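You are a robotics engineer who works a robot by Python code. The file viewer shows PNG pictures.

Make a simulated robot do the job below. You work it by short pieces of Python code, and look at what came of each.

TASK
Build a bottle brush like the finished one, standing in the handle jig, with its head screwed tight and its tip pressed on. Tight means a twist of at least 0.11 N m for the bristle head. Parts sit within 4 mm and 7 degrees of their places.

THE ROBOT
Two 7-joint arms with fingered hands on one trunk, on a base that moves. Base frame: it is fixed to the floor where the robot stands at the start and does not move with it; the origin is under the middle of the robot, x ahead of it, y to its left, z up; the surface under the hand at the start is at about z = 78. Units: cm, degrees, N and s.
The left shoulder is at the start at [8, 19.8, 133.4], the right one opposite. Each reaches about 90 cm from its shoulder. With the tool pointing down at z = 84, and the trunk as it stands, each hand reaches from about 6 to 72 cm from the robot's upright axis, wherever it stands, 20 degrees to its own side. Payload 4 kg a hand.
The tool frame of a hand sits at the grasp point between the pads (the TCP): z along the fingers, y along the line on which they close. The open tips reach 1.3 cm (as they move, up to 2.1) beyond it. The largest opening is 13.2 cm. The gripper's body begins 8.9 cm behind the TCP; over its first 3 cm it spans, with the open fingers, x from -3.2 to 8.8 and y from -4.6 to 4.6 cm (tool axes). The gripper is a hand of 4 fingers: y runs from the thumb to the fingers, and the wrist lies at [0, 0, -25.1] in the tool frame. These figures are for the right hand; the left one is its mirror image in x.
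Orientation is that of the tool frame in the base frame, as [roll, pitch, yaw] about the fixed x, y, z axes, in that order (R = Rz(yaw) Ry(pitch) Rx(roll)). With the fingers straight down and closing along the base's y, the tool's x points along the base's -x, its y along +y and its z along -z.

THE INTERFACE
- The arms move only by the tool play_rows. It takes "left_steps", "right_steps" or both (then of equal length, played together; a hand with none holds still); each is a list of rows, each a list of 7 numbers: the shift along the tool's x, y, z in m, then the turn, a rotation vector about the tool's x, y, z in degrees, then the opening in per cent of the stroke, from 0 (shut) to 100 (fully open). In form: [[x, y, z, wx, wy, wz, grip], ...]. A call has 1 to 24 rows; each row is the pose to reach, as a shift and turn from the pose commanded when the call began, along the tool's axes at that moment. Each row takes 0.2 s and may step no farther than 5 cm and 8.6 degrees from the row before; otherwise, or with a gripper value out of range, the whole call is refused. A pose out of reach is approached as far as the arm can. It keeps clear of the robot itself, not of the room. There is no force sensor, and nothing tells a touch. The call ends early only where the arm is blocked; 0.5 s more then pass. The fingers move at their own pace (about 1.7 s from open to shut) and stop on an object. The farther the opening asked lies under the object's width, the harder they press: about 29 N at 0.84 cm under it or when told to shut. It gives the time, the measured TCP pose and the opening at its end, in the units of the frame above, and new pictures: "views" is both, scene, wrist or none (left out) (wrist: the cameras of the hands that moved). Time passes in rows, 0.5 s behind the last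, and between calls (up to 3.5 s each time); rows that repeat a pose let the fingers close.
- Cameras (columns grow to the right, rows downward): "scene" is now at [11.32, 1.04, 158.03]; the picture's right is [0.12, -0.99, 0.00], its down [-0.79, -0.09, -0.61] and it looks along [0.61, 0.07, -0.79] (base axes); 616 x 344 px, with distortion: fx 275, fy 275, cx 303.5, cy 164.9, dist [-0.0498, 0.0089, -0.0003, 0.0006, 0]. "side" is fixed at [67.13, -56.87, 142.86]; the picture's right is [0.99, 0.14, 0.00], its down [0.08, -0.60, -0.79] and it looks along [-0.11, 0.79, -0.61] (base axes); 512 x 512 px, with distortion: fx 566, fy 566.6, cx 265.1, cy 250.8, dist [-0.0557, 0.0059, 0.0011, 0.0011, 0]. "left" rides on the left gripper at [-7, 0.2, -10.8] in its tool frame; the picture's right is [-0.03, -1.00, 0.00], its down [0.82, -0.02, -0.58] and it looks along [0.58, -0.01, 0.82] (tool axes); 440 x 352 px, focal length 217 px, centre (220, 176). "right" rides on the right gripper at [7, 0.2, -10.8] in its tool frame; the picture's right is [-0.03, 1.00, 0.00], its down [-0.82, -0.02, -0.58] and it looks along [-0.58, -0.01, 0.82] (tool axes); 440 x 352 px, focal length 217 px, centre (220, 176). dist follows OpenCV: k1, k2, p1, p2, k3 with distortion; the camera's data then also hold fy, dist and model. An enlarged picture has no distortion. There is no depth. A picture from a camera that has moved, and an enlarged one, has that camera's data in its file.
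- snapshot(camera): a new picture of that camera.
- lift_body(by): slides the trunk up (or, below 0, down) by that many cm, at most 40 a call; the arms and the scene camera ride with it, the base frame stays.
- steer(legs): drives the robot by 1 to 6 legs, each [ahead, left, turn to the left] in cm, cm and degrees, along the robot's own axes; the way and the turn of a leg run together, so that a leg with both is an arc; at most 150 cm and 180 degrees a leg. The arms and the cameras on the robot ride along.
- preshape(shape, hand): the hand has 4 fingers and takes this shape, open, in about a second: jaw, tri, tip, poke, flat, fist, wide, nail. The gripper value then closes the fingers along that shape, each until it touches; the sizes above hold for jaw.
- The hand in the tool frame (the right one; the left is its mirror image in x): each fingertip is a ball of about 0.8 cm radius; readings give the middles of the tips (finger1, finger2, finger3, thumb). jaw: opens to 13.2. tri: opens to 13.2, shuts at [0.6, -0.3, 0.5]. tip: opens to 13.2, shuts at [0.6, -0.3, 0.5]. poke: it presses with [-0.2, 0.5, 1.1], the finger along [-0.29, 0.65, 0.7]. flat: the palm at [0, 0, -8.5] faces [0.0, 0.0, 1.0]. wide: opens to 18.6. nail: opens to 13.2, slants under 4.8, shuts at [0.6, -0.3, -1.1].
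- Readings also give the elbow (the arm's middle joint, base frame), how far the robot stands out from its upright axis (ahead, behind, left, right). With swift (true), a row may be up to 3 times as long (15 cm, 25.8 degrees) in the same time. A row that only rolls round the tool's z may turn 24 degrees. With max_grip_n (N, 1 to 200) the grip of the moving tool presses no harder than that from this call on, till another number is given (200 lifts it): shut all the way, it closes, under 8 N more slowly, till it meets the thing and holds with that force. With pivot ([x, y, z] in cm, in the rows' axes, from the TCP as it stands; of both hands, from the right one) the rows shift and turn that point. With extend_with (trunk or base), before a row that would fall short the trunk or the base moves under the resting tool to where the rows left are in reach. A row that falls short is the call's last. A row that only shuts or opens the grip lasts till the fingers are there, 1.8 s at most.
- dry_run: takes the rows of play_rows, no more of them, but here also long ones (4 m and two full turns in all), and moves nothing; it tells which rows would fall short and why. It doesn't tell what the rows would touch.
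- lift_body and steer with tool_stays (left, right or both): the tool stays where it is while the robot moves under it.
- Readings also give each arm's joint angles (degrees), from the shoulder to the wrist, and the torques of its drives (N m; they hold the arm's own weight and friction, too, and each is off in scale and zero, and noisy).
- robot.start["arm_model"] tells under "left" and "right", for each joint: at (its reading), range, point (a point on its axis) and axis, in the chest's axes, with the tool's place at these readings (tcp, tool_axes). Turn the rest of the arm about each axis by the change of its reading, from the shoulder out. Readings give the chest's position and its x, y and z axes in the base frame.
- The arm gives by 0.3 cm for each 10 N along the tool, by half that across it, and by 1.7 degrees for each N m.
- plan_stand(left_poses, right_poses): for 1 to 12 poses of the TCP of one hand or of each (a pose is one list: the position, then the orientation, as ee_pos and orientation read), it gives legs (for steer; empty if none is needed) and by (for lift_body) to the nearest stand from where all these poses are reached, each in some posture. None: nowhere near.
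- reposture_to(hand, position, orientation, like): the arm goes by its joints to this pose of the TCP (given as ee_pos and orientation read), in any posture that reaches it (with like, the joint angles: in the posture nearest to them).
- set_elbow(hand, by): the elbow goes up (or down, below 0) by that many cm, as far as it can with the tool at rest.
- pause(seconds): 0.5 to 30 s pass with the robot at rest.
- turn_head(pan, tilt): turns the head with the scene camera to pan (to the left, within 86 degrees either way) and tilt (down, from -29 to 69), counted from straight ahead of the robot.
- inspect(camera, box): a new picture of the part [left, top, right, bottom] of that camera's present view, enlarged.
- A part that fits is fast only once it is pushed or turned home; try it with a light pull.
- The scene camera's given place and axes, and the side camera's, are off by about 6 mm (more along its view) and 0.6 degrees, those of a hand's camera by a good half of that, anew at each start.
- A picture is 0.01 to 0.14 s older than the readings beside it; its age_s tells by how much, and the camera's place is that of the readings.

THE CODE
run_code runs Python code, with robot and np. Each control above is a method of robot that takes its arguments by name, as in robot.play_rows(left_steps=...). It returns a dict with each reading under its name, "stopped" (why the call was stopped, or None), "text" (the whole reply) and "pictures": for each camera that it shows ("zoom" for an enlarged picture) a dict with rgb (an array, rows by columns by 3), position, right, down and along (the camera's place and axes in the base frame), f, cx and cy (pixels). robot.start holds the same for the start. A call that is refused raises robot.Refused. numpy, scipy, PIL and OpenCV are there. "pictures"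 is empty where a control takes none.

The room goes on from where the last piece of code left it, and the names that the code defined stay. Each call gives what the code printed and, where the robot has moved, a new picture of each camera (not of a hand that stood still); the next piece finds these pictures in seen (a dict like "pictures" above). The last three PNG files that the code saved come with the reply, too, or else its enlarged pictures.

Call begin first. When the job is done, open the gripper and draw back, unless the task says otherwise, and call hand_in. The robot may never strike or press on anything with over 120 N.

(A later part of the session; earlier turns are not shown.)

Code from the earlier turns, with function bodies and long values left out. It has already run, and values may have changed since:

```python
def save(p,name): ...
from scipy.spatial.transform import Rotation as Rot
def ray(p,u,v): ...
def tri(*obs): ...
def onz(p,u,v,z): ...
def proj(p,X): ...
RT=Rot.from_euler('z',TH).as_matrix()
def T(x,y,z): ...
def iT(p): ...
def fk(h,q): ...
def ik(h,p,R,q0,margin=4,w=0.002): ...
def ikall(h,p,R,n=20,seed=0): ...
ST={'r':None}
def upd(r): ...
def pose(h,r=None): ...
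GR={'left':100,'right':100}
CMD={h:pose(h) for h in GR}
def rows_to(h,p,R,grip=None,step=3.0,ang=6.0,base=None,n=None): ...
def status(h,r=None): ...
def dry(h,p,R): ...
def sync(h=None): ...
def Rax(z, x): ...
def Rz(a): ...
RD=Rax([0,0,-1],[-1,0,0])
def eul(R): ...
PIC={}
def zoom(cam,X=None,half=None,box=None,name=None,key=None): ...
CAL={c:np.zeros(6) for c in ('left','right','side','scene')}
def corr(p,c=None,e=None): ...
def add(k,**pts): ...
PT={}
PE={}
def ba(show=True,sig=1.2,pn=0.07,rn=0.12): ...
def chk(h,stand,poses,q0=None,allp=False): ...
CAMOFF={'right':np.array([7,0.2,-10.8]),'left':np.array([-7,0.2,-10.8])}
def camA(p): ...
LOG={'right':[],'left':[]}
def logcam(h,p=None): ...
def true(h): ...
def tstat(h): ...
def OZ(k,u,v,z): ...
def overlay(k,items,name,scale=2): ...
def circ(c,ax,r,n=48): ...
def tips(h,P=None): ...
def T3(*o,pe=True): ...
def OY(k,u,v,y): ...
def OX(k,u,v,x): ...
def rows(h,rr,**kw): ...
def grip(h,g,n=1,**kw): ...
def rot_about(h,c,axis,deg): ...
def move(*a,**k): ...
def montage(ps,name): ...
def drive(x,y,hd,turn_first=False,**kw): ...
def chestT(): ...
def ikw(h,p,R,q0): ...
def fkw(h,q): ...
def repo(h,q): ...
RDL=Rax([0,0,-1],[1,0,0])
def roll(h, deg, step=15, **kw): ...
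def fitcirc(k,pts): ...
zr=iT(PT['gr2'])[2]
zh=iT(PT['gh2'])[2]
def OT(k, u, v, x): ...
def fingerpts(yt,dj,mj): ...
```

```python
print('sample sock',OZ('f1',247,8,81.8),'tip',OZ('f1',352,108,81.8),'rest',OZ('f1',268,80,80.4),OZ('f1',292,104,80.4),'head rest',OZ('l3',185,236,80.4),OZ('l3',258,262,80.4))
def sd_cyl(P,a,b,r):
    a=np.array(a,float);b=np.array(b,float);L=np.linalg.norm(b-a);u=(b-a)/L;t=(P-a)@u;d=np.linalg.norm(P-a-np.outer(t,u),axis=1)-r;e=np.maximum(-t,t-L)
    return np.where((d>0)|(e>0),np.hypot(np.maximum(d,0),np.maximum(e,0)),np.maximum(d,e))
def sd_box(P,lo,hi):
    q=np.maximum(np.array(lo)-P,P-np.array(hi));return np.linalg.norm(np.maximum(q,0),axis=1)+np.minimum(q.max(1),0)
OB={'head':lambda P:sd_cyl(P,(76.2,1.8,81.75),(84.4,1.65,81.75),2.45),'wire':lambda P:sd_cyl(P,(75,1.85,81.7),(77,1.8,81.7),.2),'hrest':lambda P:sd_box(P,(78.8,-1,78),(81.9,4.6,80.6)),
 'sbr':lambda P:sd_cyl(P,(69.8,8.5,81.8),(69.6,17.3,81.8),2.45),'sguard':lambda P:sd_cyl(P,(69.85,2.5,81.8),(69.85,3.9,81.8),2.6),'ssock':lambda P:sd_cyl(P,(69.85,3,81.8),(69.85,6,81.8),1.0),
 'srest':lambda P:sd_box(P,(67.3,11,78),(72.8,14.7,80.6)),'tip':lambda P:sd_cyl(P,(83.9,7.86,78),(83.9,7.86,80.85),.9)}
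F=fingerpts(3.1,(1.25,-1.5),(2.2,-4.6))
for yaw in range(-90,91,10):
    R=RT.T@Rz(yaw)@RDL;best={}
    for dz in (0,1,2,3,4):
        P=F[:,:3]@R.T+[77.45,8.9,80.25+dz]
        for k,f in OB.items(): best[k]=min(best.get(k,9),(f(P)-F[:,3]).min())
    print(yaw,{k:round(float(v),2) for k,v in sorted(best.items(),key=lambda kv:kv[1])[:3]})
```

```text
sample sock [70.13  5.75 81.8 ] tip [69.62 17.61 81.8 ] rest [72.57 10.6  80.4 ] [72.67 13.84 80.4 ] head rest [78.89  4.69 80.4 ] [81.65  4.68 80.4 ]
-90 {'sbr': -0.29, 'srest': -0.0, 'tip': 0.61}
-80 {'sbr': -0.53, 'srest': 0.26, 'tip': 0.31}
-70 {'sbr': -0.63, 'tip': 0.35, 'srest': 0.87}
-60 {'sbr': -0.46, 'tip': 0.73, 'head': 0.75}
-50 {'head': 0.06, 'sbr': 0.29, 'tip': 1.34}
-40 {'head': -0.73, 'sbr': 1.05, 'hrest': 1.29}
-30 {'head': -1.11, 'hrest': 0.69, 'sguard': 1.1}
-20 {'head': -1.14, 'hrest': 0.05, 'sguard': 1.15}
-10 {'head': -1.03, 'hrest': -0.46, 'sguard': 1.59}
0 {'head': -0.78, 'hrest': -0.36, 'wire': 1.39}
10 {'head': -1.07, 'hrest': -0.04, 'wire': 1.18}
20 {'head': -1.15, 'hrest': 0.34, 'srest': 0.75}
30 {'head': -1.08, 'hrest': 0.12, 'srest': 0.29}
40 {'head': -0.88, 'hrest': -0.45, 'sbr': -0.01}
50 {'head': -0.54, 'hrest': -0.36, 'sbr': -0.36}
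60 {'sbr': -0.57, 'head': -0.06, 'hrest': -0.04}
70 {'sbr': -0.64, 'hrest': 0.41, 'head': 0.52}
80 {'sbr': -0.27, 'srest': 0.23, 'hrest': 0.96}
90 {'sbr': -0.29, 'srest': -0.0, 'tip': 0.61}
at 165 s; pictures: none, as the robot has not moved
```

```python
RG=Rz(132)@RDL
move('left',T(77.45,8.9,90),RG,grip=35,quiet=True)
grip('left',42,2);grip('left',36,3)
move('left',T(77.45,8.9,84),RG,step=1,quiet=True)
move('left',T(77.45,8.9,81.6),RG,step=0.5);tstat('left');print(ST['r']['left_fingertips'])
zoom('left',box=[120,70,320,230],name='a.png',key='q1')
zoom('side',box=[320,210,420,310],name='b.png',key='q2')
it=[('ball',t,0.8) for t in tips('left')]+[('line',circ(PT['gr2'],[0,0,1],2.575))]
overlay('q1',it,'a.png')
```

```text
left T [77.43  8.77 81.62] err [-0.02 -0.13  0.02] rot [-0.21  0.08 -0.1 ] open 4.61 q [23.2, 30.2, 41.6, 18.2, 35.5, -109.4, 74.0] tau [0.25, 18.77, 12.54, 7.43, -0.11, 0.29, -0.04] chest 126.81 
left cam-derived T [77.48  8.87 81.49] vs cmd [ 0.03 -0.03 -0.11] [-0.33  0.07 -0.14]
[[-1.76, 3.19, 0.59], [1.79, 3.06, 0.48], [1.77, -3.12, 0.6], [-1.78, -3.07, 0.65]]
at 174 s; pictures: scene, left, side, b.png, a.png
```

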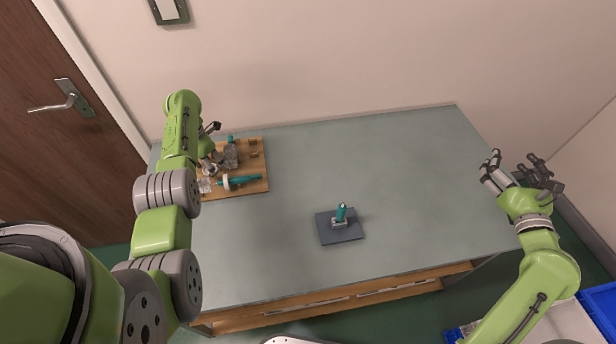

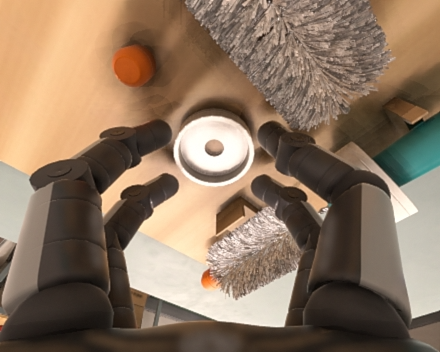

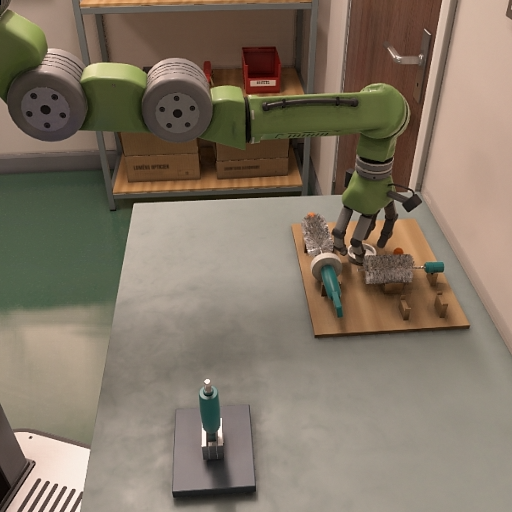

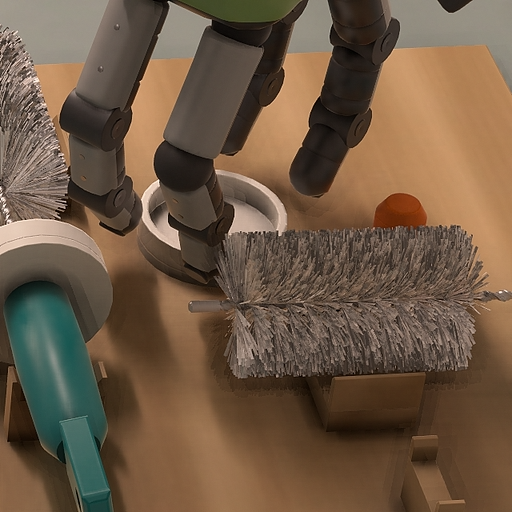

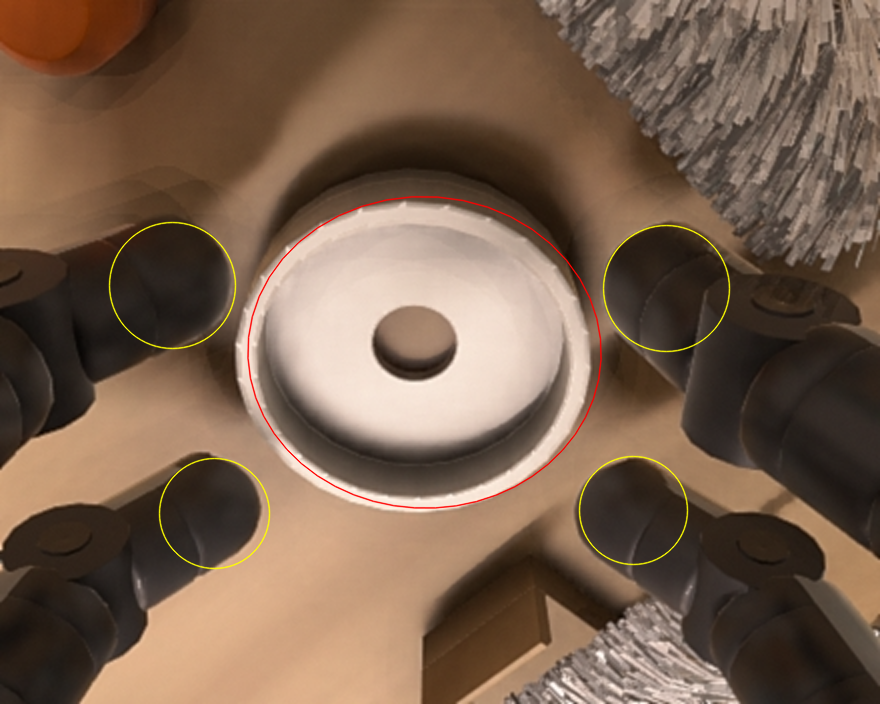

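```python
def tau(h,n=4):
    v=[ST['r'][h+'_joint torques']]
    for i in range(n-1): v.append(upd(robot.pause(seconds=0.5))[h+'_joint torques'])
    return np.mean(v,0)
def jac(h):
    q=np.array(ST['r'][h+'_joint angles']);p,R,_=fkw(h,q);J=np.zeros((6,7))
    for i in range(7):
        d=np.zeros(7);d[i]=0.1;p2,R2,_=fkw(h,q+d);J[:3,i]=(p2-p)/100/np.radians(.1);J[3:,i]=Rot.from_matrix(R2@R.T).as_rotvec()/np.radians(.1)
    return J
def force(h,t,t0):
    # force of the surroundings on the tool (table axes)
    J=jac(h)[:3];W=1/np.array([.3,.35,.3,.2,.06,.06,.04])
    F=np.linalg.lstsq((J.T*W[:,None]),-(t-t0)*W,rcond=None)[0];return iT(F)
p,R=CMD['left'];p=p+R@np.array([0.05,0.1,0])
move('left',p+[0,0,-0.7],step=0.3,quiet=True);t0=tau('left')
for z in (80.6,80.45,80.3):
    p[2]=z;move('left',p,step=0.15,quiet=True);t=tau('left');F=force('left',t,t0);print(z,pose('left')[0][2],t-t0,F)
    if F[2]>1.2: break
zoom('left',box=[120,70,320,230],name='a.png',key='q3')
zoom('side',box=[325,215,411,301],name='b.png',key='q4')
```

```text
80.6 80.67 [-0.11  0.19 -0.06 -0.11 -0.01 -0.   -0.02] [ 0.02 -0.01  0.02]
80.45 80.55 [-0.03  0.22 -0.05 -0.05 -0.03  0.01 -0.03] [-0.12 -0.1   0.06]
80.3 80.38 [-0.03  0.23 -0.02  0.   -0.02 -0.   -0.  ] [-0.03 -0.07 -0.1 ]
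at 183 s; pictures: scene, left, side, a.png, b.png
```

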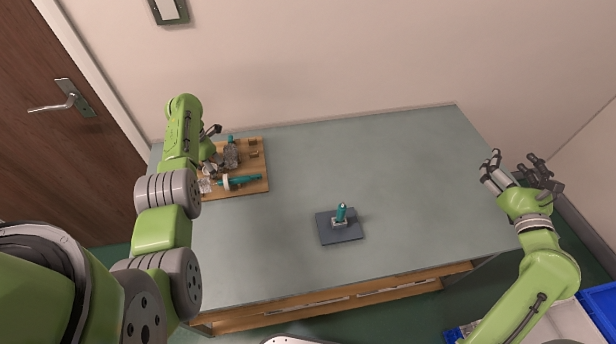

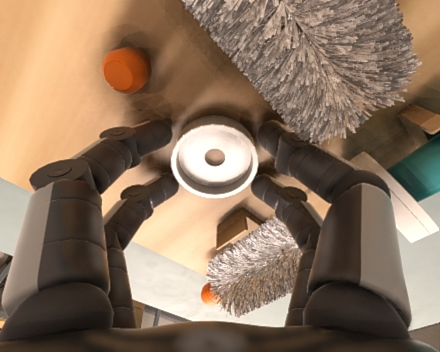

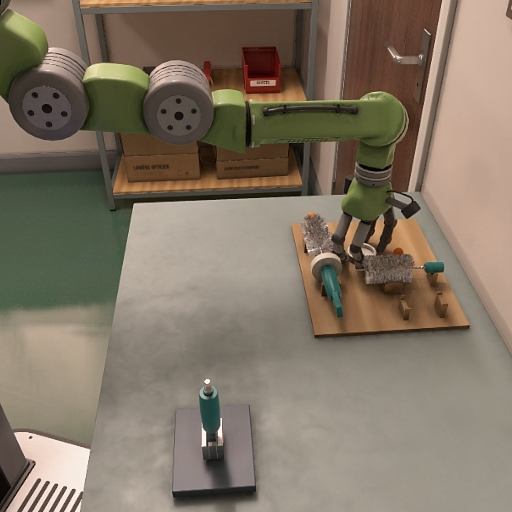

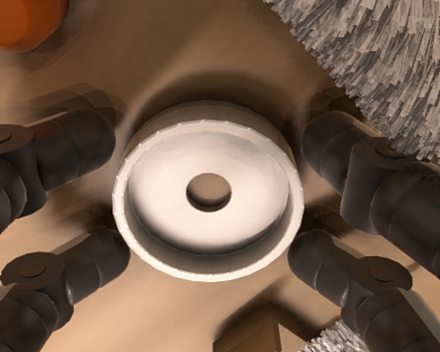

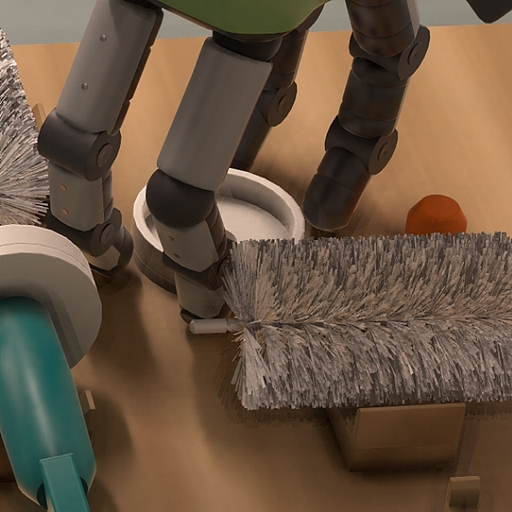

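```python
for z in (80.2,80.1,80.0,79.9):
    p[2]=z;move('left',p,step=0.15,quiet=True);t=tau('left');F=force('left',t,t0);print(z,pose('left')[0][2],t-t0,F)
    if F[2]>0.8: break
print(ST['r']['left_fingertips'])
```

```text
80.2 80.36 [ 0.03 -0.08 -0.31 -0.31 -0.03 -0.    0.01] [-0.03 -0.1   0.63]
80.1 80.35 [ 0.04 -1.13 -0.86 -0.89 -0.05  0.05 -0.02] [-0.3  -0.17  2.49]
[[-1.8, 3.31, 0.4], [1.8, 3.24, 0.51], [1.77, -3.12, 0.6], [-1.78, -3.07, 0.65]]
at 187 s; pictures: scene, side
```

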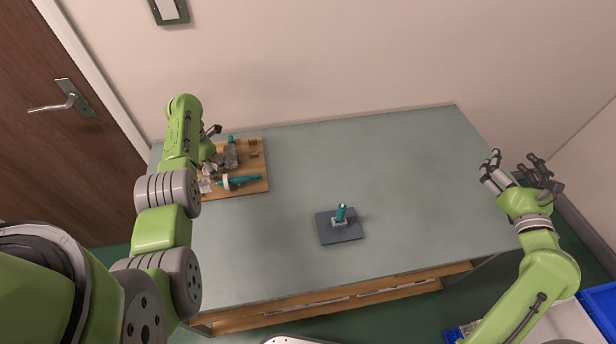

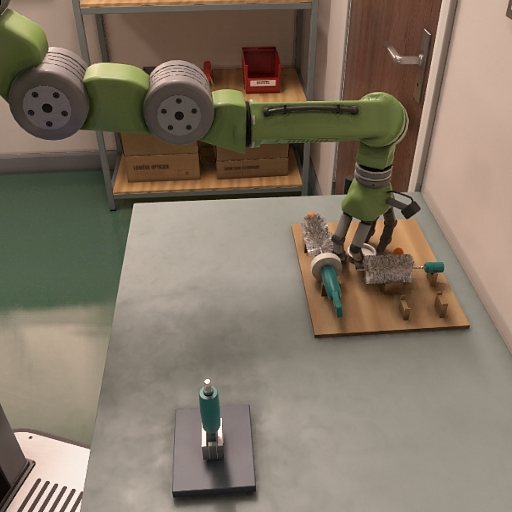

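```python
p[2]=80.25;move('left',p,step=0.15,quiet=True)
r=grip('left',24,5,max_grip_n=5);print(r['left_opening'],r['left_fingertips'])
r=upd(robot.pause(seconds=1));print(r['left_opening'],r['left_fingertips'])
a=zoom('left',box=[150,100,280,204])
p[2]=80.7;move('left',p,step=0.12);r=upd(robot.pause(seconds=1));print(r['left_opening'],r['left_fingertips'])
b=zoom('left',box=[150,100,280,204],key='q5');montage([a,b],'a.png')
zoom('side',box=[325,215,411,301],name='b.png',key='q6')
```

```text
3.43 [[-1.84, 2.44, 0.47], [1.81, 2.72, 0.51], [1.76, -2.45, 0.5], [-1.92, -2.27, 0.52]]
3.44 [[-1.76, 2.41, 0.42], [1.81, 2.72, 0.51], [1.76, -2.45, 0.5], [-1.92, -2.27, 0.52]]
left T [77.5   8.91 80.73] err [ 0.01 -0.09  0.03] rot [-0.14  0.01 -0.1 ] open 3.44 q [23.3, 30.8, 39.9, 18.1, 34.6, -107.6, 73.1] tau [0.29, 19.46, 11.9, 6.63, -0.01, 0.24, -0.01] chest 126.81 
3.44 [[-1.76, 2.41, 0.42], [1.81, 2.72, 0.51], [1.76, -2.45, 0.5], [-1.92, -2.27, 0.52]]
at 192 s; pictures: scene, left, side, a.png, b.png
```

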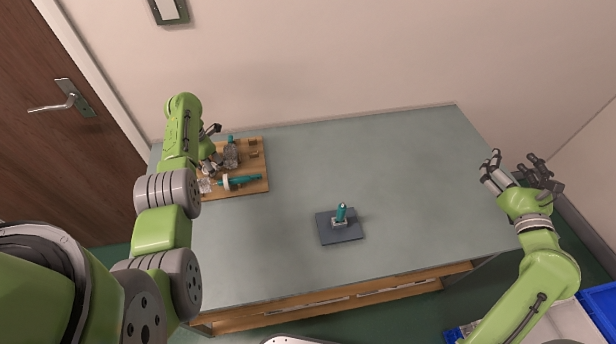

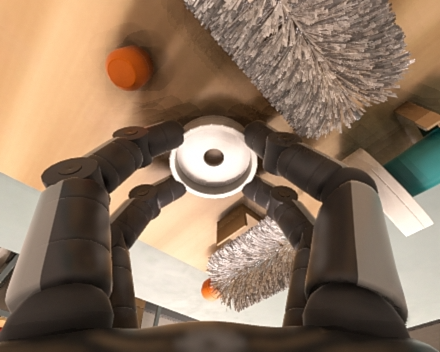

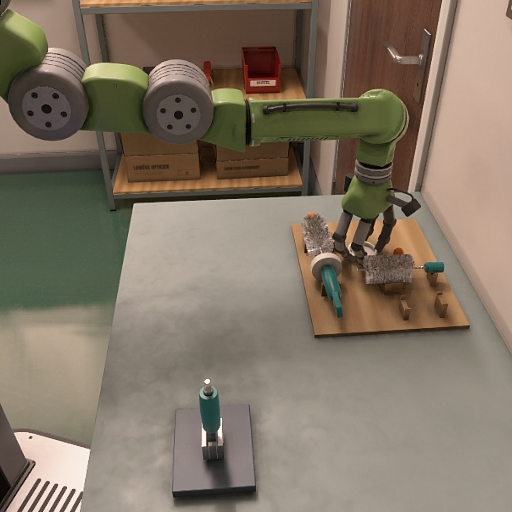

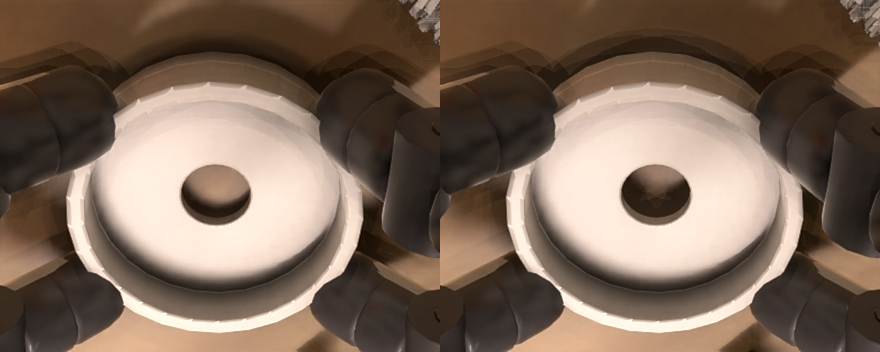

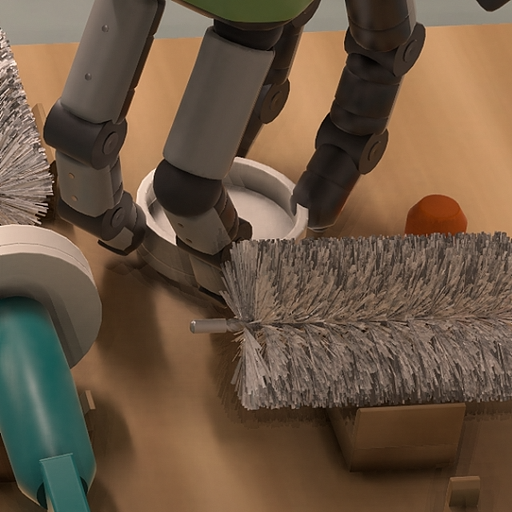

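```python
p[2]=86;move('left',p,step=0.6,quiet=True)
p[2]=97;move('left',p,step=1.5)
RJ=Rz(0)@RDL
print(dry('left',T(54.5,-28.3,96),RJ))
move('left',T(54.5,-28.3,96),RJ,step=2,ang=6);tstat('left');print(ST['r']['left_fingertips'])
zoom('left',box=[140,50,300,210],name='a.png',key='r1')
zoom('side',T(52.5,-28.3,93),55,name='b.png',key='r2')
```

```text
left T [77.42  8.79 97.09] err [-0.07 -0.22  0.09] rot [-0.14  0.01 -0.1 ] open 3.38 q [23.3, 33.6, 60.2, 13.5, 51.7, -136.6, 90.3] tau [0.07, 19.91, 11.95, 6.8, -0.23, 0.38, -0.08] chest 126.08 
every row is in reach
left fingertips at the last pose, as now bent (base frame): [[58.1, -18.2, 95.6], [61.6, -17.5, 95.6], [60.5, -12.6, 95.6], [56.9, -13.7, 95.6]]
left T [ 54.35 -28.34  96.1 ] err [-0.15 -0.04  0.1 ] rot [-0.5  0.2 -0.1] open 3.43 q [-25.7, 3.9, 82.1, 28.9, 64.5, -152.7, 19.8] tau [-0.03, 13.58, 12.34, 6.56, -0.08, 0.22, 0.02] chest 126.11 
left cam-derived T [ 54.4  -28.3   96.05] vs cmd [-0.1   0.    0.05] [-0.4   0.11 -0.14]
[[-1.75, 2.44, 0.52], [1.82, 2.55, 0.45], [1.76, -2.45, 0.5], [-1.92, -2.27, 0.52]]
at 202 s; pictures: scene, right, left, side, a.png, b.png
```

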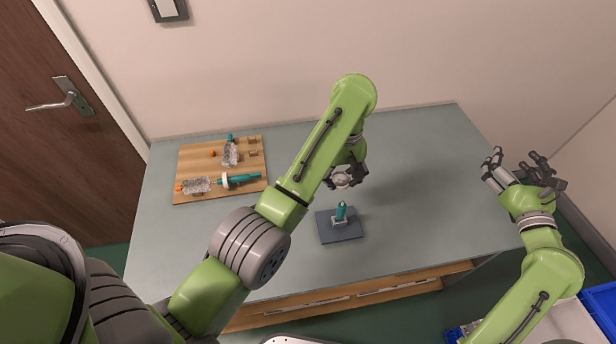

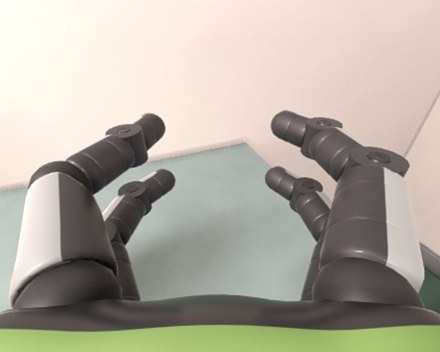

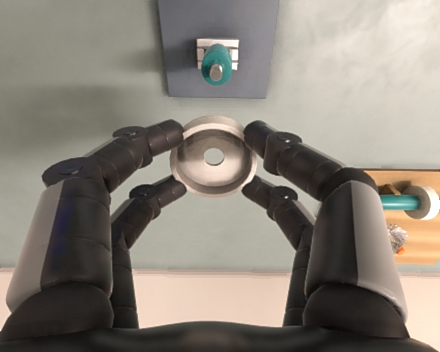

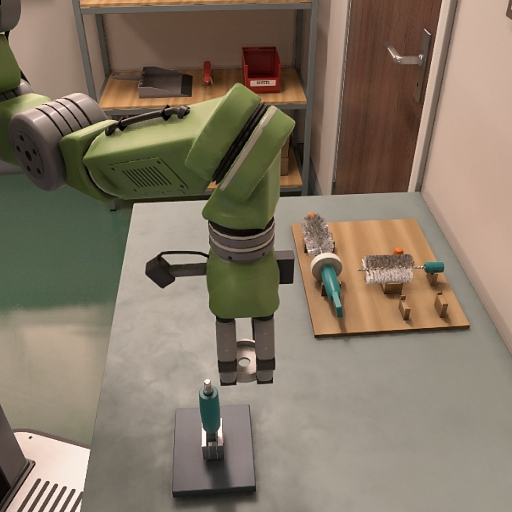

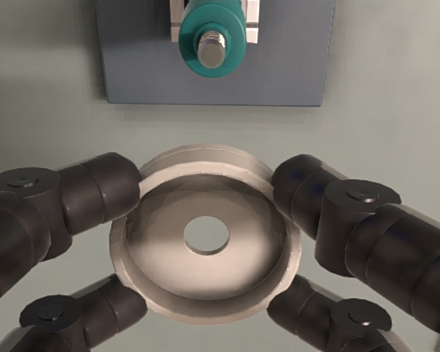

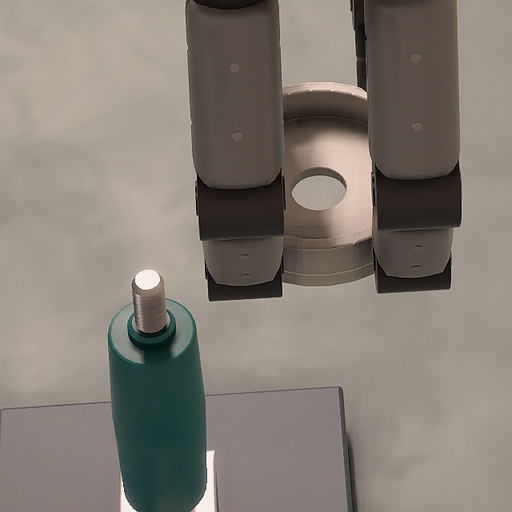

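```python
add('r1',hs3=(210.5,55),gh3=(206.5,235.5),ppm=(107,102),ppp=(322,104))
add('r2',hs3=(148,279),gh3=(319,189),ppp=(340,387))
add('u2',hs3=(232,123))
ba(show=False);print(CAL,PE['r1'])
print('stud',iT(PT['hs3']),'hole',iT(PT['gh3']),'in tool',CMD['left'][1].T@(PT['gh3']-CMD['left'][0]))
d=PT['hs3']-PT['gh3'];d[2]=0
move('left',CMD['left'][0]+d,step=1,quiet=True)
dz=PT['gh3'][2]-PT['hs3'][2]-0.6
move('left',CMD['left'][0]-[0,0,dz],step=0.5)
zoom('left',box=[170,120,260,192],name='a.png',key='r3')
zoom('side',T(50.2,-28.3,92),43,name='b.png',key='r4')
```

```text
{'left': array([ 0.25, -0.01,  0.15, -0.28,  0.06,  0.55]), 'right': array([-0.01,  0.42,  0.08, -0.12,  0.  ,  0.13]), 'side': array([ 0.41,  0.04,  0.45, -0.18,  0.01,  0.01]), 'scene': array([ 0.08,  0.  , -1.31,  0.34, -0.06,  0.23])} [ 0.03  0.01  0.   -0.06  0.04  0.02]
stud [ 50.23 -28.37  92.09] hole [ 54.45 -28.4   95.  ] in tool [-0.05  0.1   1.  ]
left T [ 50.18 -28.21  93.84] err [-0.1   0.05  0.15] rot [ 0.2 -0.  -0.3] open 3.42 q [-29.7, -6.9, 87.0, 33.4, 61.7, -150.0, 21.5] tau [-0.09, 11.55, 12.3, 6.9, -0.1, 0.25, -0.03] chest 126.11
at 205 s; pictures: scene, left, side, a.png, b.png
```

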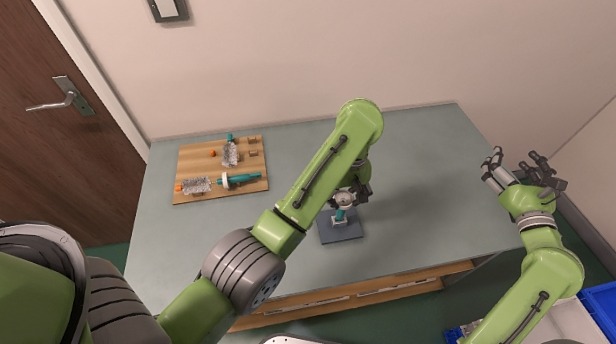

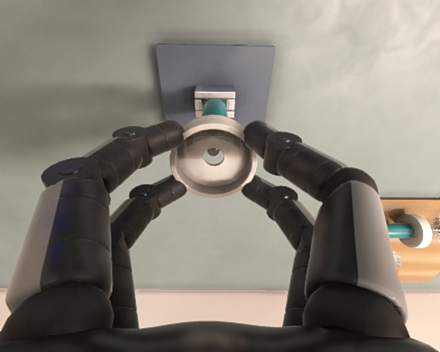

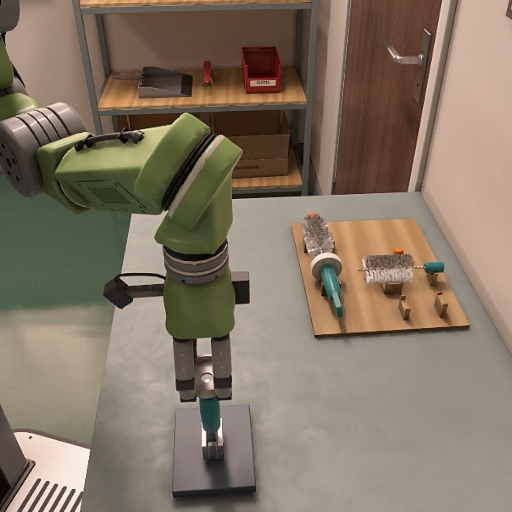

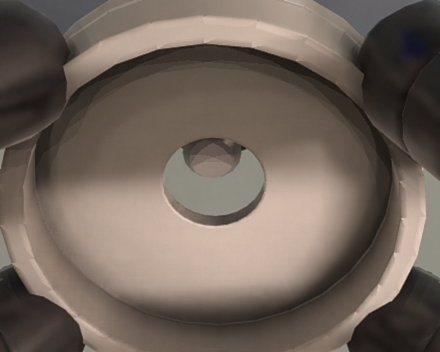

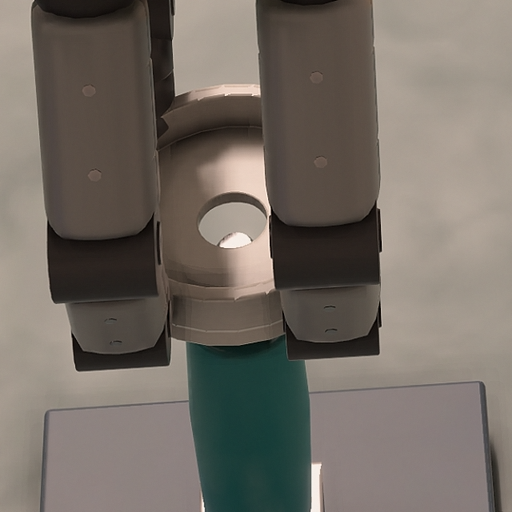

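```python
move('left',CMD['left'][0]+T(0.02,-0.02,-0.65),step=0.2);t0=tau('left')
zoom('left',box=[170,120,260,192],name='a.png',key='r5')
zoom('side',box=PIC['r4']['box'],name='b.png',key='r6')
```

```text
left T [ 50.1  -28.3   93.26] err [-0.2  -0.01  0.22] rot [ 0.2 -0.  -0.3] open 3.42 q [-29.7, -7.0, 85.7, 34.4, 60.8, -148.9, 20.6] tau [0.0, 11.6, 12.33, 6.93, -0.14, 0.24, -0.03] chest 126.11
at 207 s; pictures: scene, left, side, a.png, b.png
```

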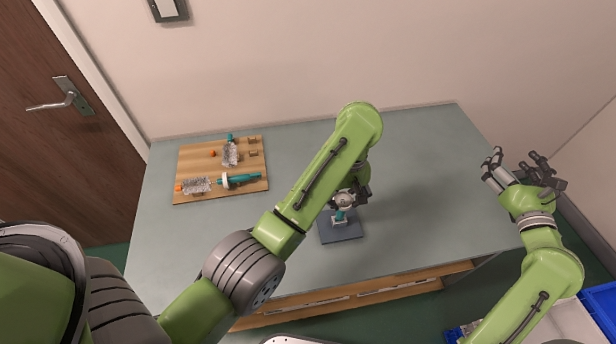

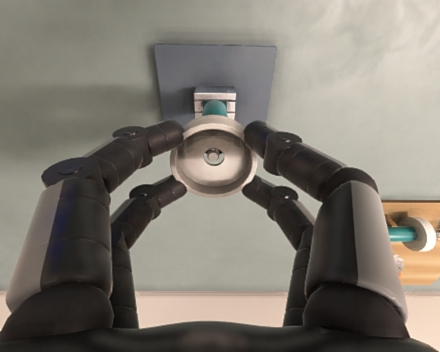

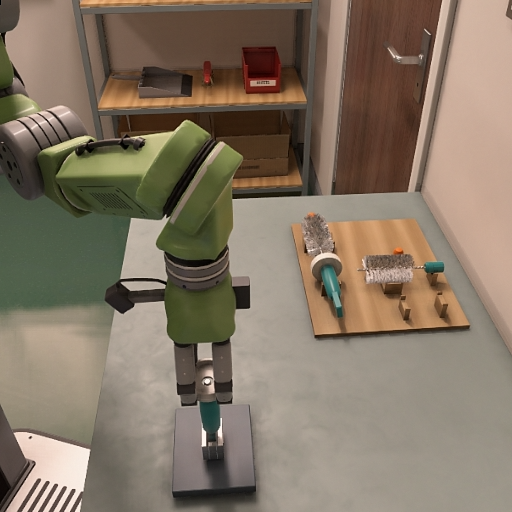

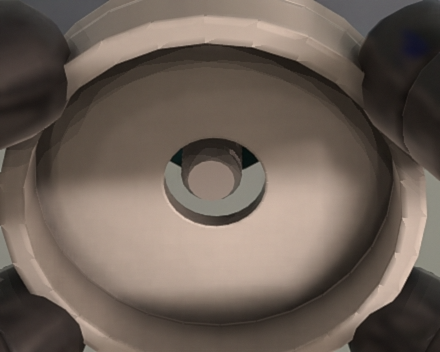

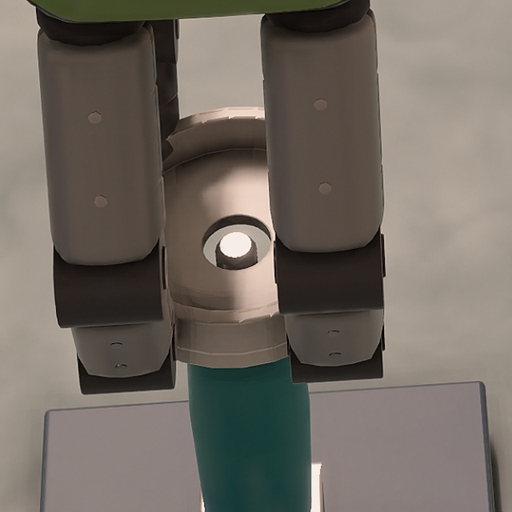

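```python
move('left',CMD['left'][0]+T(-0.01,-0.05,-1.1),step=0.2,quiet=True);t0=tau('left')
a=zoom('left',box=[170,120,260,192])
for i in range(5):
    move('left',CMD['left'][0]+T(0,0,-0.15),step=0.15,quiet=True);t=tau('left');F=force('left',t,t0);print(CMD['left'][0][2],pose('left')[0][2],F)
    if F[2]>0.9: break
b=zoom('left',box=[170,120,260,192],key='r7');montage([a,b],'a.png')
zoom('side',box=PIC['r4']['box'],name='b.png',key='r8')
```

```text
91.78807628284234 91.83 [-0.14  0.07  0.06]
91.63807628284233 91.72 [-0.03 -0.03 -0.01]
91.48807628284233 91.54 [-0.59  0.35  0.69]
91.33807628284232 91.52 [-0.16 -0.03  1.3 ]
at 220 s; pictures: scene, left, side, a.png, b.png
```

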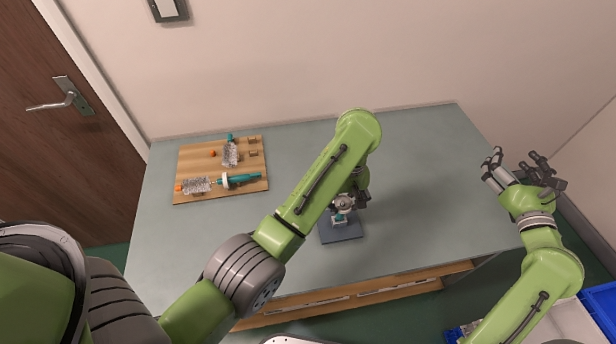

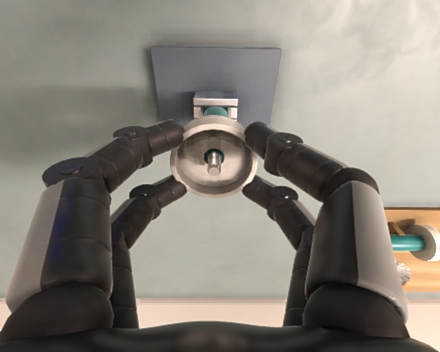

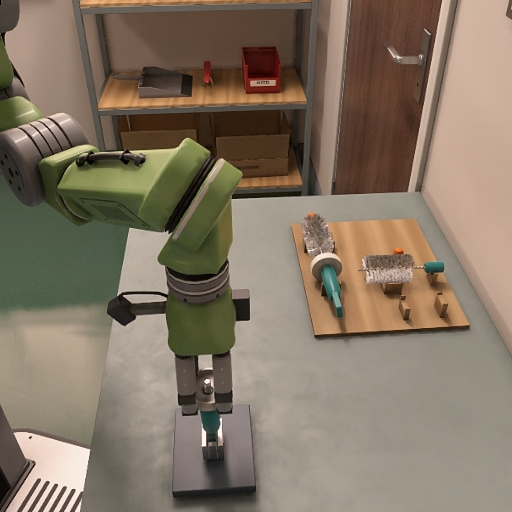

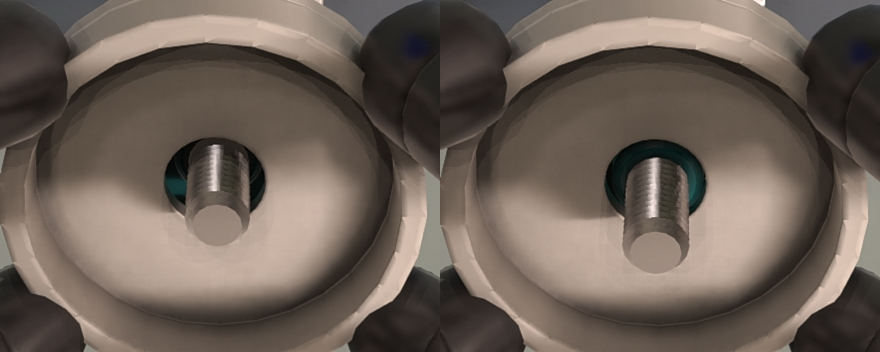

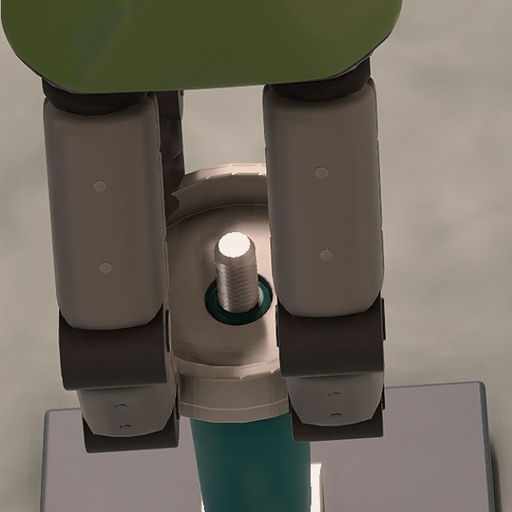

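```python
move('left',CMD['left'][0]+T(0,0,0.1),quiet=True)
rows('left',[[0,0,0,0,0,0,g] for g in (29,33,38,45,50)]);GR['left']=50
move('left',CMD['left'][0]+T(0,0,5),step=1)
zoom('left',T(50.2,-28.3,90.5),50,name='a.png',key='r9')
move('left',T(55,-10,100),RDL,step=2.5)
zoom('side',T(50.2,-28.3,88),50,name='b.png',key='r10')
zoom('scene',T(50.2,-28.3,88),52,name='c.png',key='r11')
```

```text
left T [ 50.07 -28.46  96.58] err [-0.22 -0.12  0.14] rot [ 0.2 -0.1 -0.3] open 6.54 q [-29.8, -5.3, 93.1, 27.1, 64.3, -153.1, 24.2] tau [-0.07, 12.72, 11.63, 6.35, -0.02, 0.24, 0.05] chest 126.11 
['left hand out of reach, approached as far as the arm can: row 3 (row 3: joint 3, 6 at its end (1 is at the shoulder); short by 2.5 cm and 0.0 degrees)', "left joints allow a turn about the tool's z of: [200.0, -140.0]"]
left T [ 51.5  -23.78  97.29] err [ -3.5  -13.78  -2.71] rot [-0.1 -0.1 -0.1] open 6.54 q [-24.3, -12.3, 96.4, 34.0, 73.3, -163.0, 27.6] tau [-0.36, 11.27, 12.24, 6.34, -0.24, 0.2, 0.04] chest 125.76 
Traceback (most recent call last):
  File "code64", line 6, in <module>
    move('left',T(55,-10,100),RDL,step=2.5)
    ~~~~^^^^^^^^^^^^^^^^^^^^^^^^^^^^^^^^^^^
  File "code30", line 7, in move
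    with contextlib.redirect_stdout(b): r=_move(*a,**k)
                                          ~~~~~^^^^^^^^
  File "code14", line 16, in move
    status(h,r); CMD[h]=pose(h,r); raise RuntimeError('short/stopped: '+str(r['stopped']))
                                   ^^^^^^^^^^^^^^^^^^^^^^^^^^^^^^^^^^^^^^^^^^^^^^^^^^^^^^^
RuntimeError: short/stopped: None
at 224 s; pictures: scene, left, side, a.png
```

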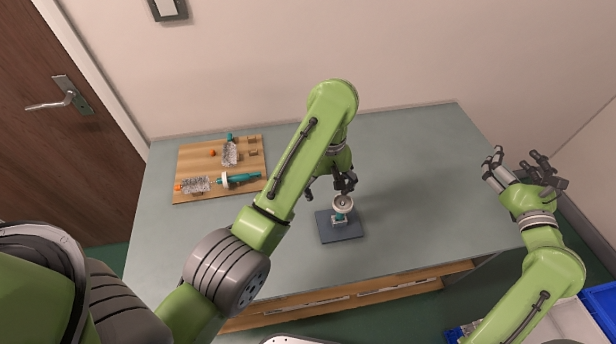

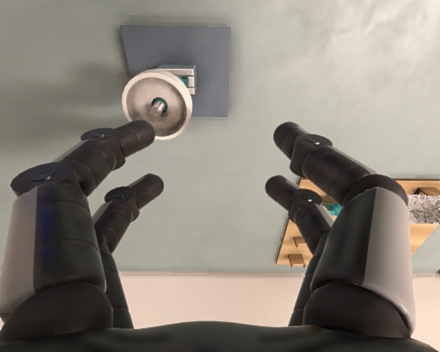

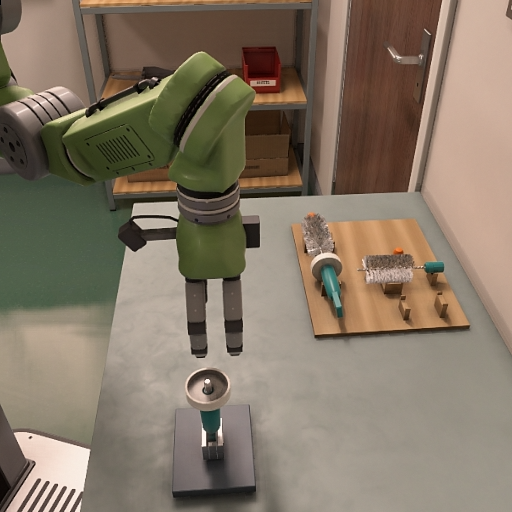

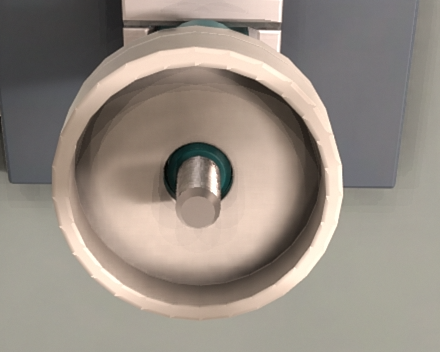

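```python
move('left',T(66,-5,96),RDL,step=2.5)
def RHL(a): return Rz(a)@Rax([1,0,0],[0,0,-1])
for st in [(-8,-25,0,135),(-5,-22,0,138),(-3,-28,10,138),(-10,-20,-10,135)]:
    print(st)
    for a in (-30,-50):
        for q0 in ([0,0,40,60,-90,50,-30],[0,0,40,60,80,-50,-140]):
            chk('left',st,[('  L%d'%a,(50.2,-28.3,100.5),RHL(a))],q0=q0)
    chk('right',st,[('  R104',(50.2,-28.3,104),RD),('  R112',(50.2,-28.3,112),RD)],q0=[0,10,70,30,120,150,30])
    chk('right',st,[('  R104',(50.2,-28.3,104),RD),('  R112',(50.2,-28.3,112),RD)],q0=[0,10,70,30,-60,-150,-150])
```

```text
left T [65.9  -5.13 95.89] err [-0.1  -0.13 -0.11] rot [-0.1 -0.1 -0.1] open 6.55 q [6.4, -1.2, 83.8, 33.7, 67.9, -156.9, -8.6] tau [-0.17, 12.6, 11.85, 7.04, -0.22, 0.24, -0.02] chest 126.22 
(-8, -25, 0, 135)
  L-30 [ -20.  -11.    9.   97. -118.   13. -157.] 0.01 elbow [ -0.38  -5.15 101.63]
  L-30 [-20. -39.  68.  52. 137. -16. -40.] 0.0 elbow [  0.71  -5.56 108.98]
  L-50 [  -9.    5.  -12.  109. -122.   48. -168.] 3.18 elbow [  2.74  -5.75 101.18]
  L-50 [ -6. -30.  69.  40. 115. -52.  -2.] 0.0 elbow [  4.92  -5.86 109.73]
  R104 [-18.  22.  60.  32. 119. 149.  47.] 0.0 elbow [ 22.2  -37.52 120.46]
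  R112 [-18.  28.  71.  17. 110. 159.  38.] 0.0 elbow [ 22.8  -37.32 126.56]
  R104 [ -18.   22.   76.    6.   48. -131.  -24.] 0.0 elbow [ 21.25 -37.83 125.29]
  R112 [ -18.   29.   77.    6.   60. -148.  -12.] 0.0 elbow [ 22.15 -37.54 128.67]
(-5, -22, 0, 138)
  L-30 [ -28.   -4.  -10.  104. -103.    2. -168.] 0.12 elbow [  1.46  -1.46 104.12]
  L-30 [-28. -26.  35.  76. 160.  -7. -67.] 0.0 elbow [  1.87  -1.69 106.89]
  L-50 [ -16.    1.  -12.  108. -120.   39. -168.] 3.54 elbow [  3.38  -2.4  104.07]
  L-50 [-12. -32.  64.  44. 120. -46. -10.] 0.0 elbow [  5.98  -2.95 111.4 ]
  R104 [-16.   8.  66.  38. 119. 149.  45.] 0.0 elbow [ 21.86 -36.42 120.5 ]
  R112 [-16.  13.  82.  22. 110. 159.  36.] 0.0 elbow [ 22.46 -36.25 126.58]
  R104 [ -16.    7.   88.    6.   45. -127.  -29.] 0.0 elbow [ 20.78 -36.74 126.56]
  R112 [ -16.   14.   91.    6.   57. -144.  -17.] 0.0 elbow [ 21.6  -36.5  129.51]
(-3, -28, 10, 138)
  L-30 [ -28.   -4.  -12.  108. -108.   13. -168.] 0.85 elbow [ -0.74  -6.46 104.15]
  L-30 [-28. -37.  58.  58. 138. -20. -39.] 0.0 elbow [  0.65  -6.94 110.23]
  L-50 [ -18.    1.  -12.  110. -123.   47. -168.] 4.84 elbow [  2.2   -7.31 104.08]
  L-50 [-13. -30.  63.  43. 118. -56.  -4.] 0.0 elbow [  5.33  -7.44 111.3 ]
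  R104 [-13.  -2.  74.  44. 114. 154.  47.] 0.0 elbow [ 23.39 -39.72 119.38]
  R112 [-13.   3.  91.  24. 109. 160.  42.] 0.82 elbow [ 24.24 -39.36 125.88]
  R104 [ -13.   -6.   91.   22.   52. -137.  -15.] 0.0 elbow [ 22.42 -40.13 123.47]
  R112 [ -13.    3.   91.   24.   71. -160.    4.] 0.82 elbow [ 24.24 -39.36 125.89]
(-10, -20, -10, 135)
  L-30 [ -17.  -14.   14.   94. -144.    6. -129.] 0.01 elbow [  1.06  -1.86 101.97]
  L-30 [-17. -33.  55.  64. 149.  -7. -56.] 0.0 elbow [  1.59  -2.14 106.69]
  L-50 [  -4.    4.  -12.  108. -120.   42. -168.] 2.32 elbow [  3.52  -2.56 101.14]
  L-50 [ -2. -32.  71.  40. 116. -46.  -6.] 0.0 elbow [  5.46  -2.9  109.94]
  R104 [-23.  36.  45.  27. 126. 140.  49.] 0.0 elbow [ 20.9  -34.93 122.66]
  R112 [-23.  43.  52.  20. 116. 152.  39.] 0.0 elbow [ 21.66 -34.76 127.77]
  R104 [ -23.   37.   58.    6.   45. -126.  -33.] 0.0 elbow [ 20.33 -35.06 126.74]
  R112 [ -23.   44.   59.    6.   55. -141.  -23.] 0.0 elbow [ 20.97 -34.92 130.38]
at 228 s; pictures: scene, right, left, side
```

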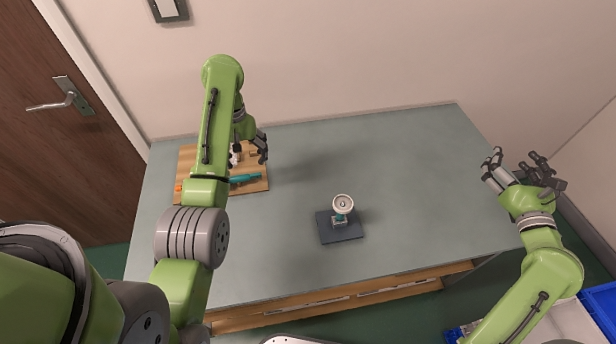

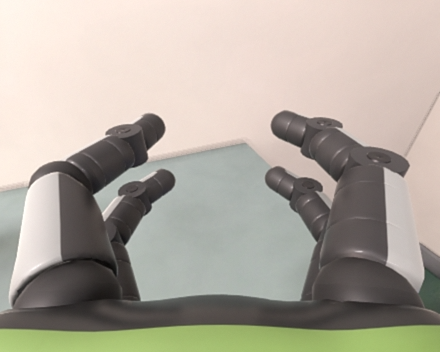

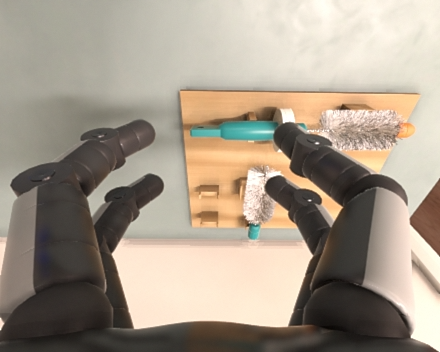

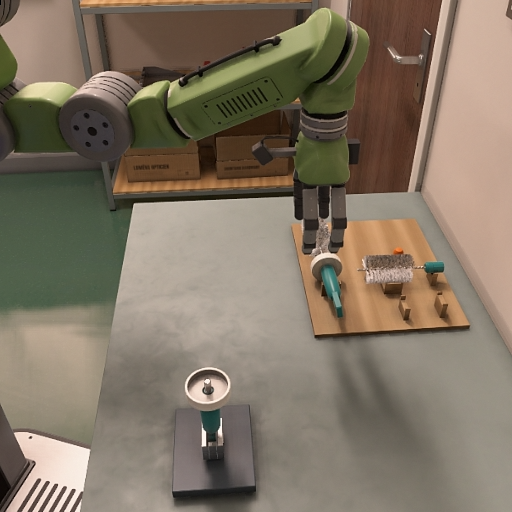

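```python
move('left',T(81.5,1.7,91),RDL,step=2.5,grip=50);tstat('left')
zoom('left',T(82,1.7,81.8),100,name='a.png',key='b1')
zoom('side',T(82.3,1.7,82),54,name='b.png',key='b2')
```

```text
left T [81.48  1.51 90.87] err [-0.02 -0.19 -0.13] rot [-0.1 -0.1 -0.1] open 6.55 q [16.0, 46.5, 30.4, 23.5, 43.8, -124.6, -42.4] tau [-0.21, 20.78, 12.54, 7.34, -0.07, 0.19, 0.06] chest 126.0 
left cam-derived T [81.36  1.62 90.82] vs cmd [-0.14 -0.08 -0.18] [-0.08 -0.09 -0.16]
at 230 s; pictures: scene, right, left, side, a.png, b.png
```

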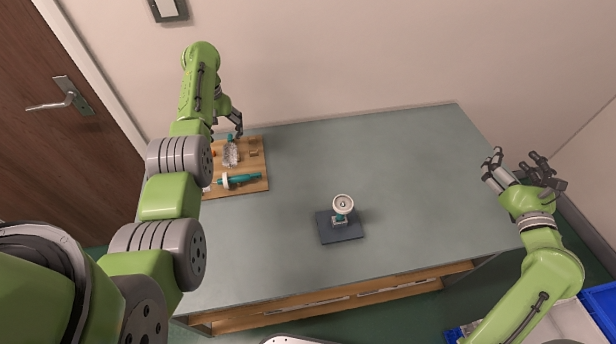

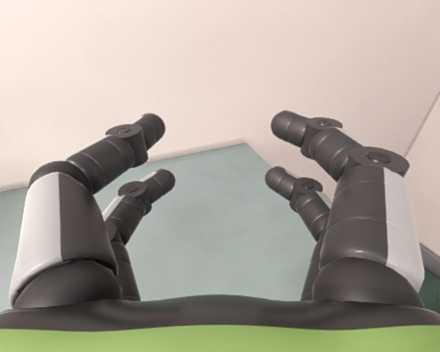

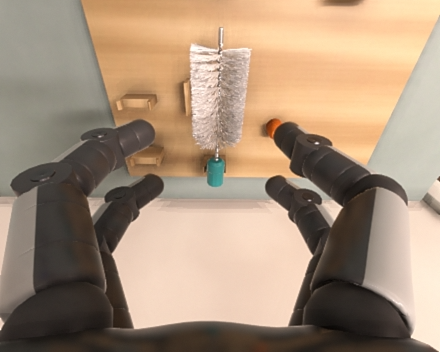

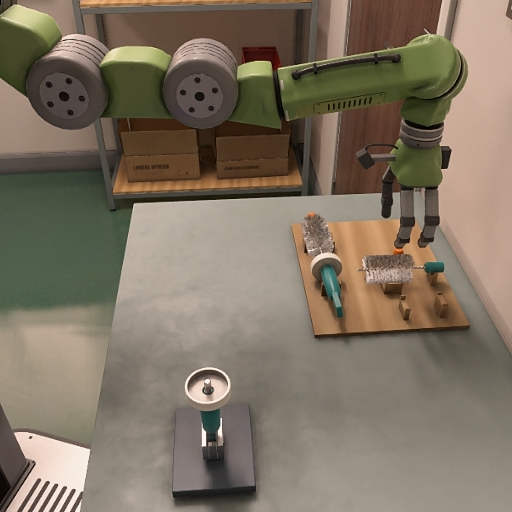

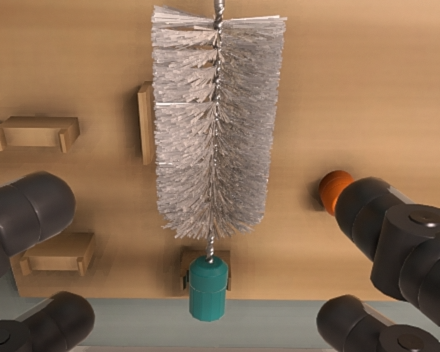

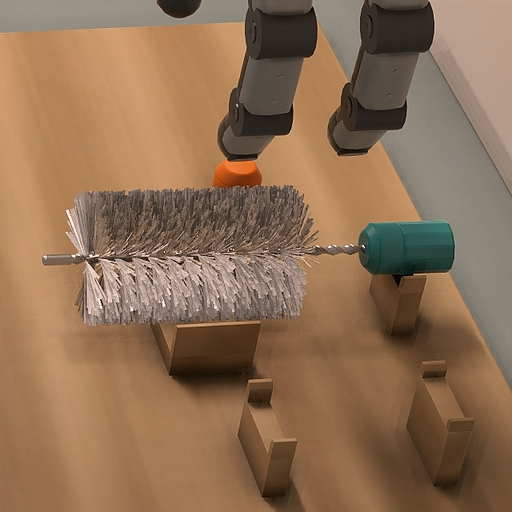

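```python
zoom('left',box=[180,10,270,82],key='b3',name='c.png')
u=proj(corr(PIC['b3']),PT['wire2']);print(u)
add('b1',sock2=(211,260),lip1=(139,88),lip2=(144,163))
add('b2',sock2=(361,249),wire2=(44,260),lip1=(176,329),lip2=(261,327))
ba(show=False)
for n in ('sock2','wire2','lip1','lip2'): print(n,iT(PT[n]))
print(OZ('b1',219,20,81.75),OZ('b1',154,20,81.75),OZ('b1',285,20,81.75),OZ('b1',157,200,81.75),OZ('b1',267,200,81.75))
print(OZ('b2',453,246,81.75),OZ('b2',88,259,81.75),OZ('b2',305,251,81.75))
```

```text
[199.9  96.1]
sock2 [86.53  1.6  81.66]
wire2 [74.98  1.87 81.72]
lip1 [79.   -1.36 80.94]
lip2 [82.1  -1.4  80.84]
[76.46  1.82 81.75] [76.49 -0.51 81.75] [76.42  4.19 81.75] [83.44 -0.81 81.75] [83.37  4.07 81.75]
[89.83  1.36 81.75] [76.52  1.76 81.75] [84.42  1.54 81.75]
at 230 s; pictures: c.png
```

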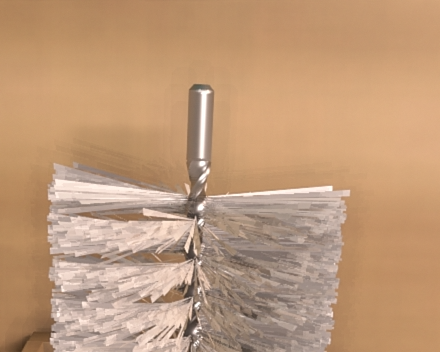

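```python
RB=Rz(-1.3)@RDL
move('left',T(81.55,1.77,86),RB,step=1.5,grip=44,quiet=True)
move('left',T(81.55,1.77,83.2),RB,step=0.6,quiet=True);t0=tau('left')
move('left',T(81.55,1.77,82.42),RB,step=0.2);print(force('left',tau('left'),t0));tstat('left')
a=zoom('left',box=[110,60,330,236],key='b4')
r=grip('left',30,5,max_grip_n=6);print(r['left_opening'],r['left_fingertips'])
r=upd(robot.pause(seconds=1));print(r['left_opening'],r['left_fingertips'],force('left',tau('left'),t0))
b=zoom('left',box=[110,60,330,236],key='b5');montage([a,b],'a.png')
zoom('side',box=PIC['b2']['box'],name='b.png',key='b6')
```

```text
left T [81.5   1.59 82.42] err [-0.05 -0.18  0.  ] rot [-0.2 -0.2 -0.1] open 5.87 q [16.1, 50.4, 15.1, 23.7, 34.7, -107.9, -52.8] tau [0.49, 22.12, 11.82, 6.71, -0.27, 0.28, -0.03] chest 126.0 
[-0.26 -0.13  0.25]
left cam-derived T [81.57  1.67 82.12] vs cmd [ 0.02 -0.1  -0.3 ] [-0.18 -0.09  0.08]
3.96 [[-1.75, 2.8, 0.49], [1.82, 2.82, 0.43], [1.82, -2.84, 0.48], [-1.92, -2.67, 0.52]]
4.01 [[-1.75, 2.8, 0.49], [1.82, 2.82, 0.43], [1.82, -2.84, 0.48], [-1.78, -2.82, 0.44]] [-0.04  0.04  1.26]
at 242 s; pictures: scene, left, side, a.png, b.png
```

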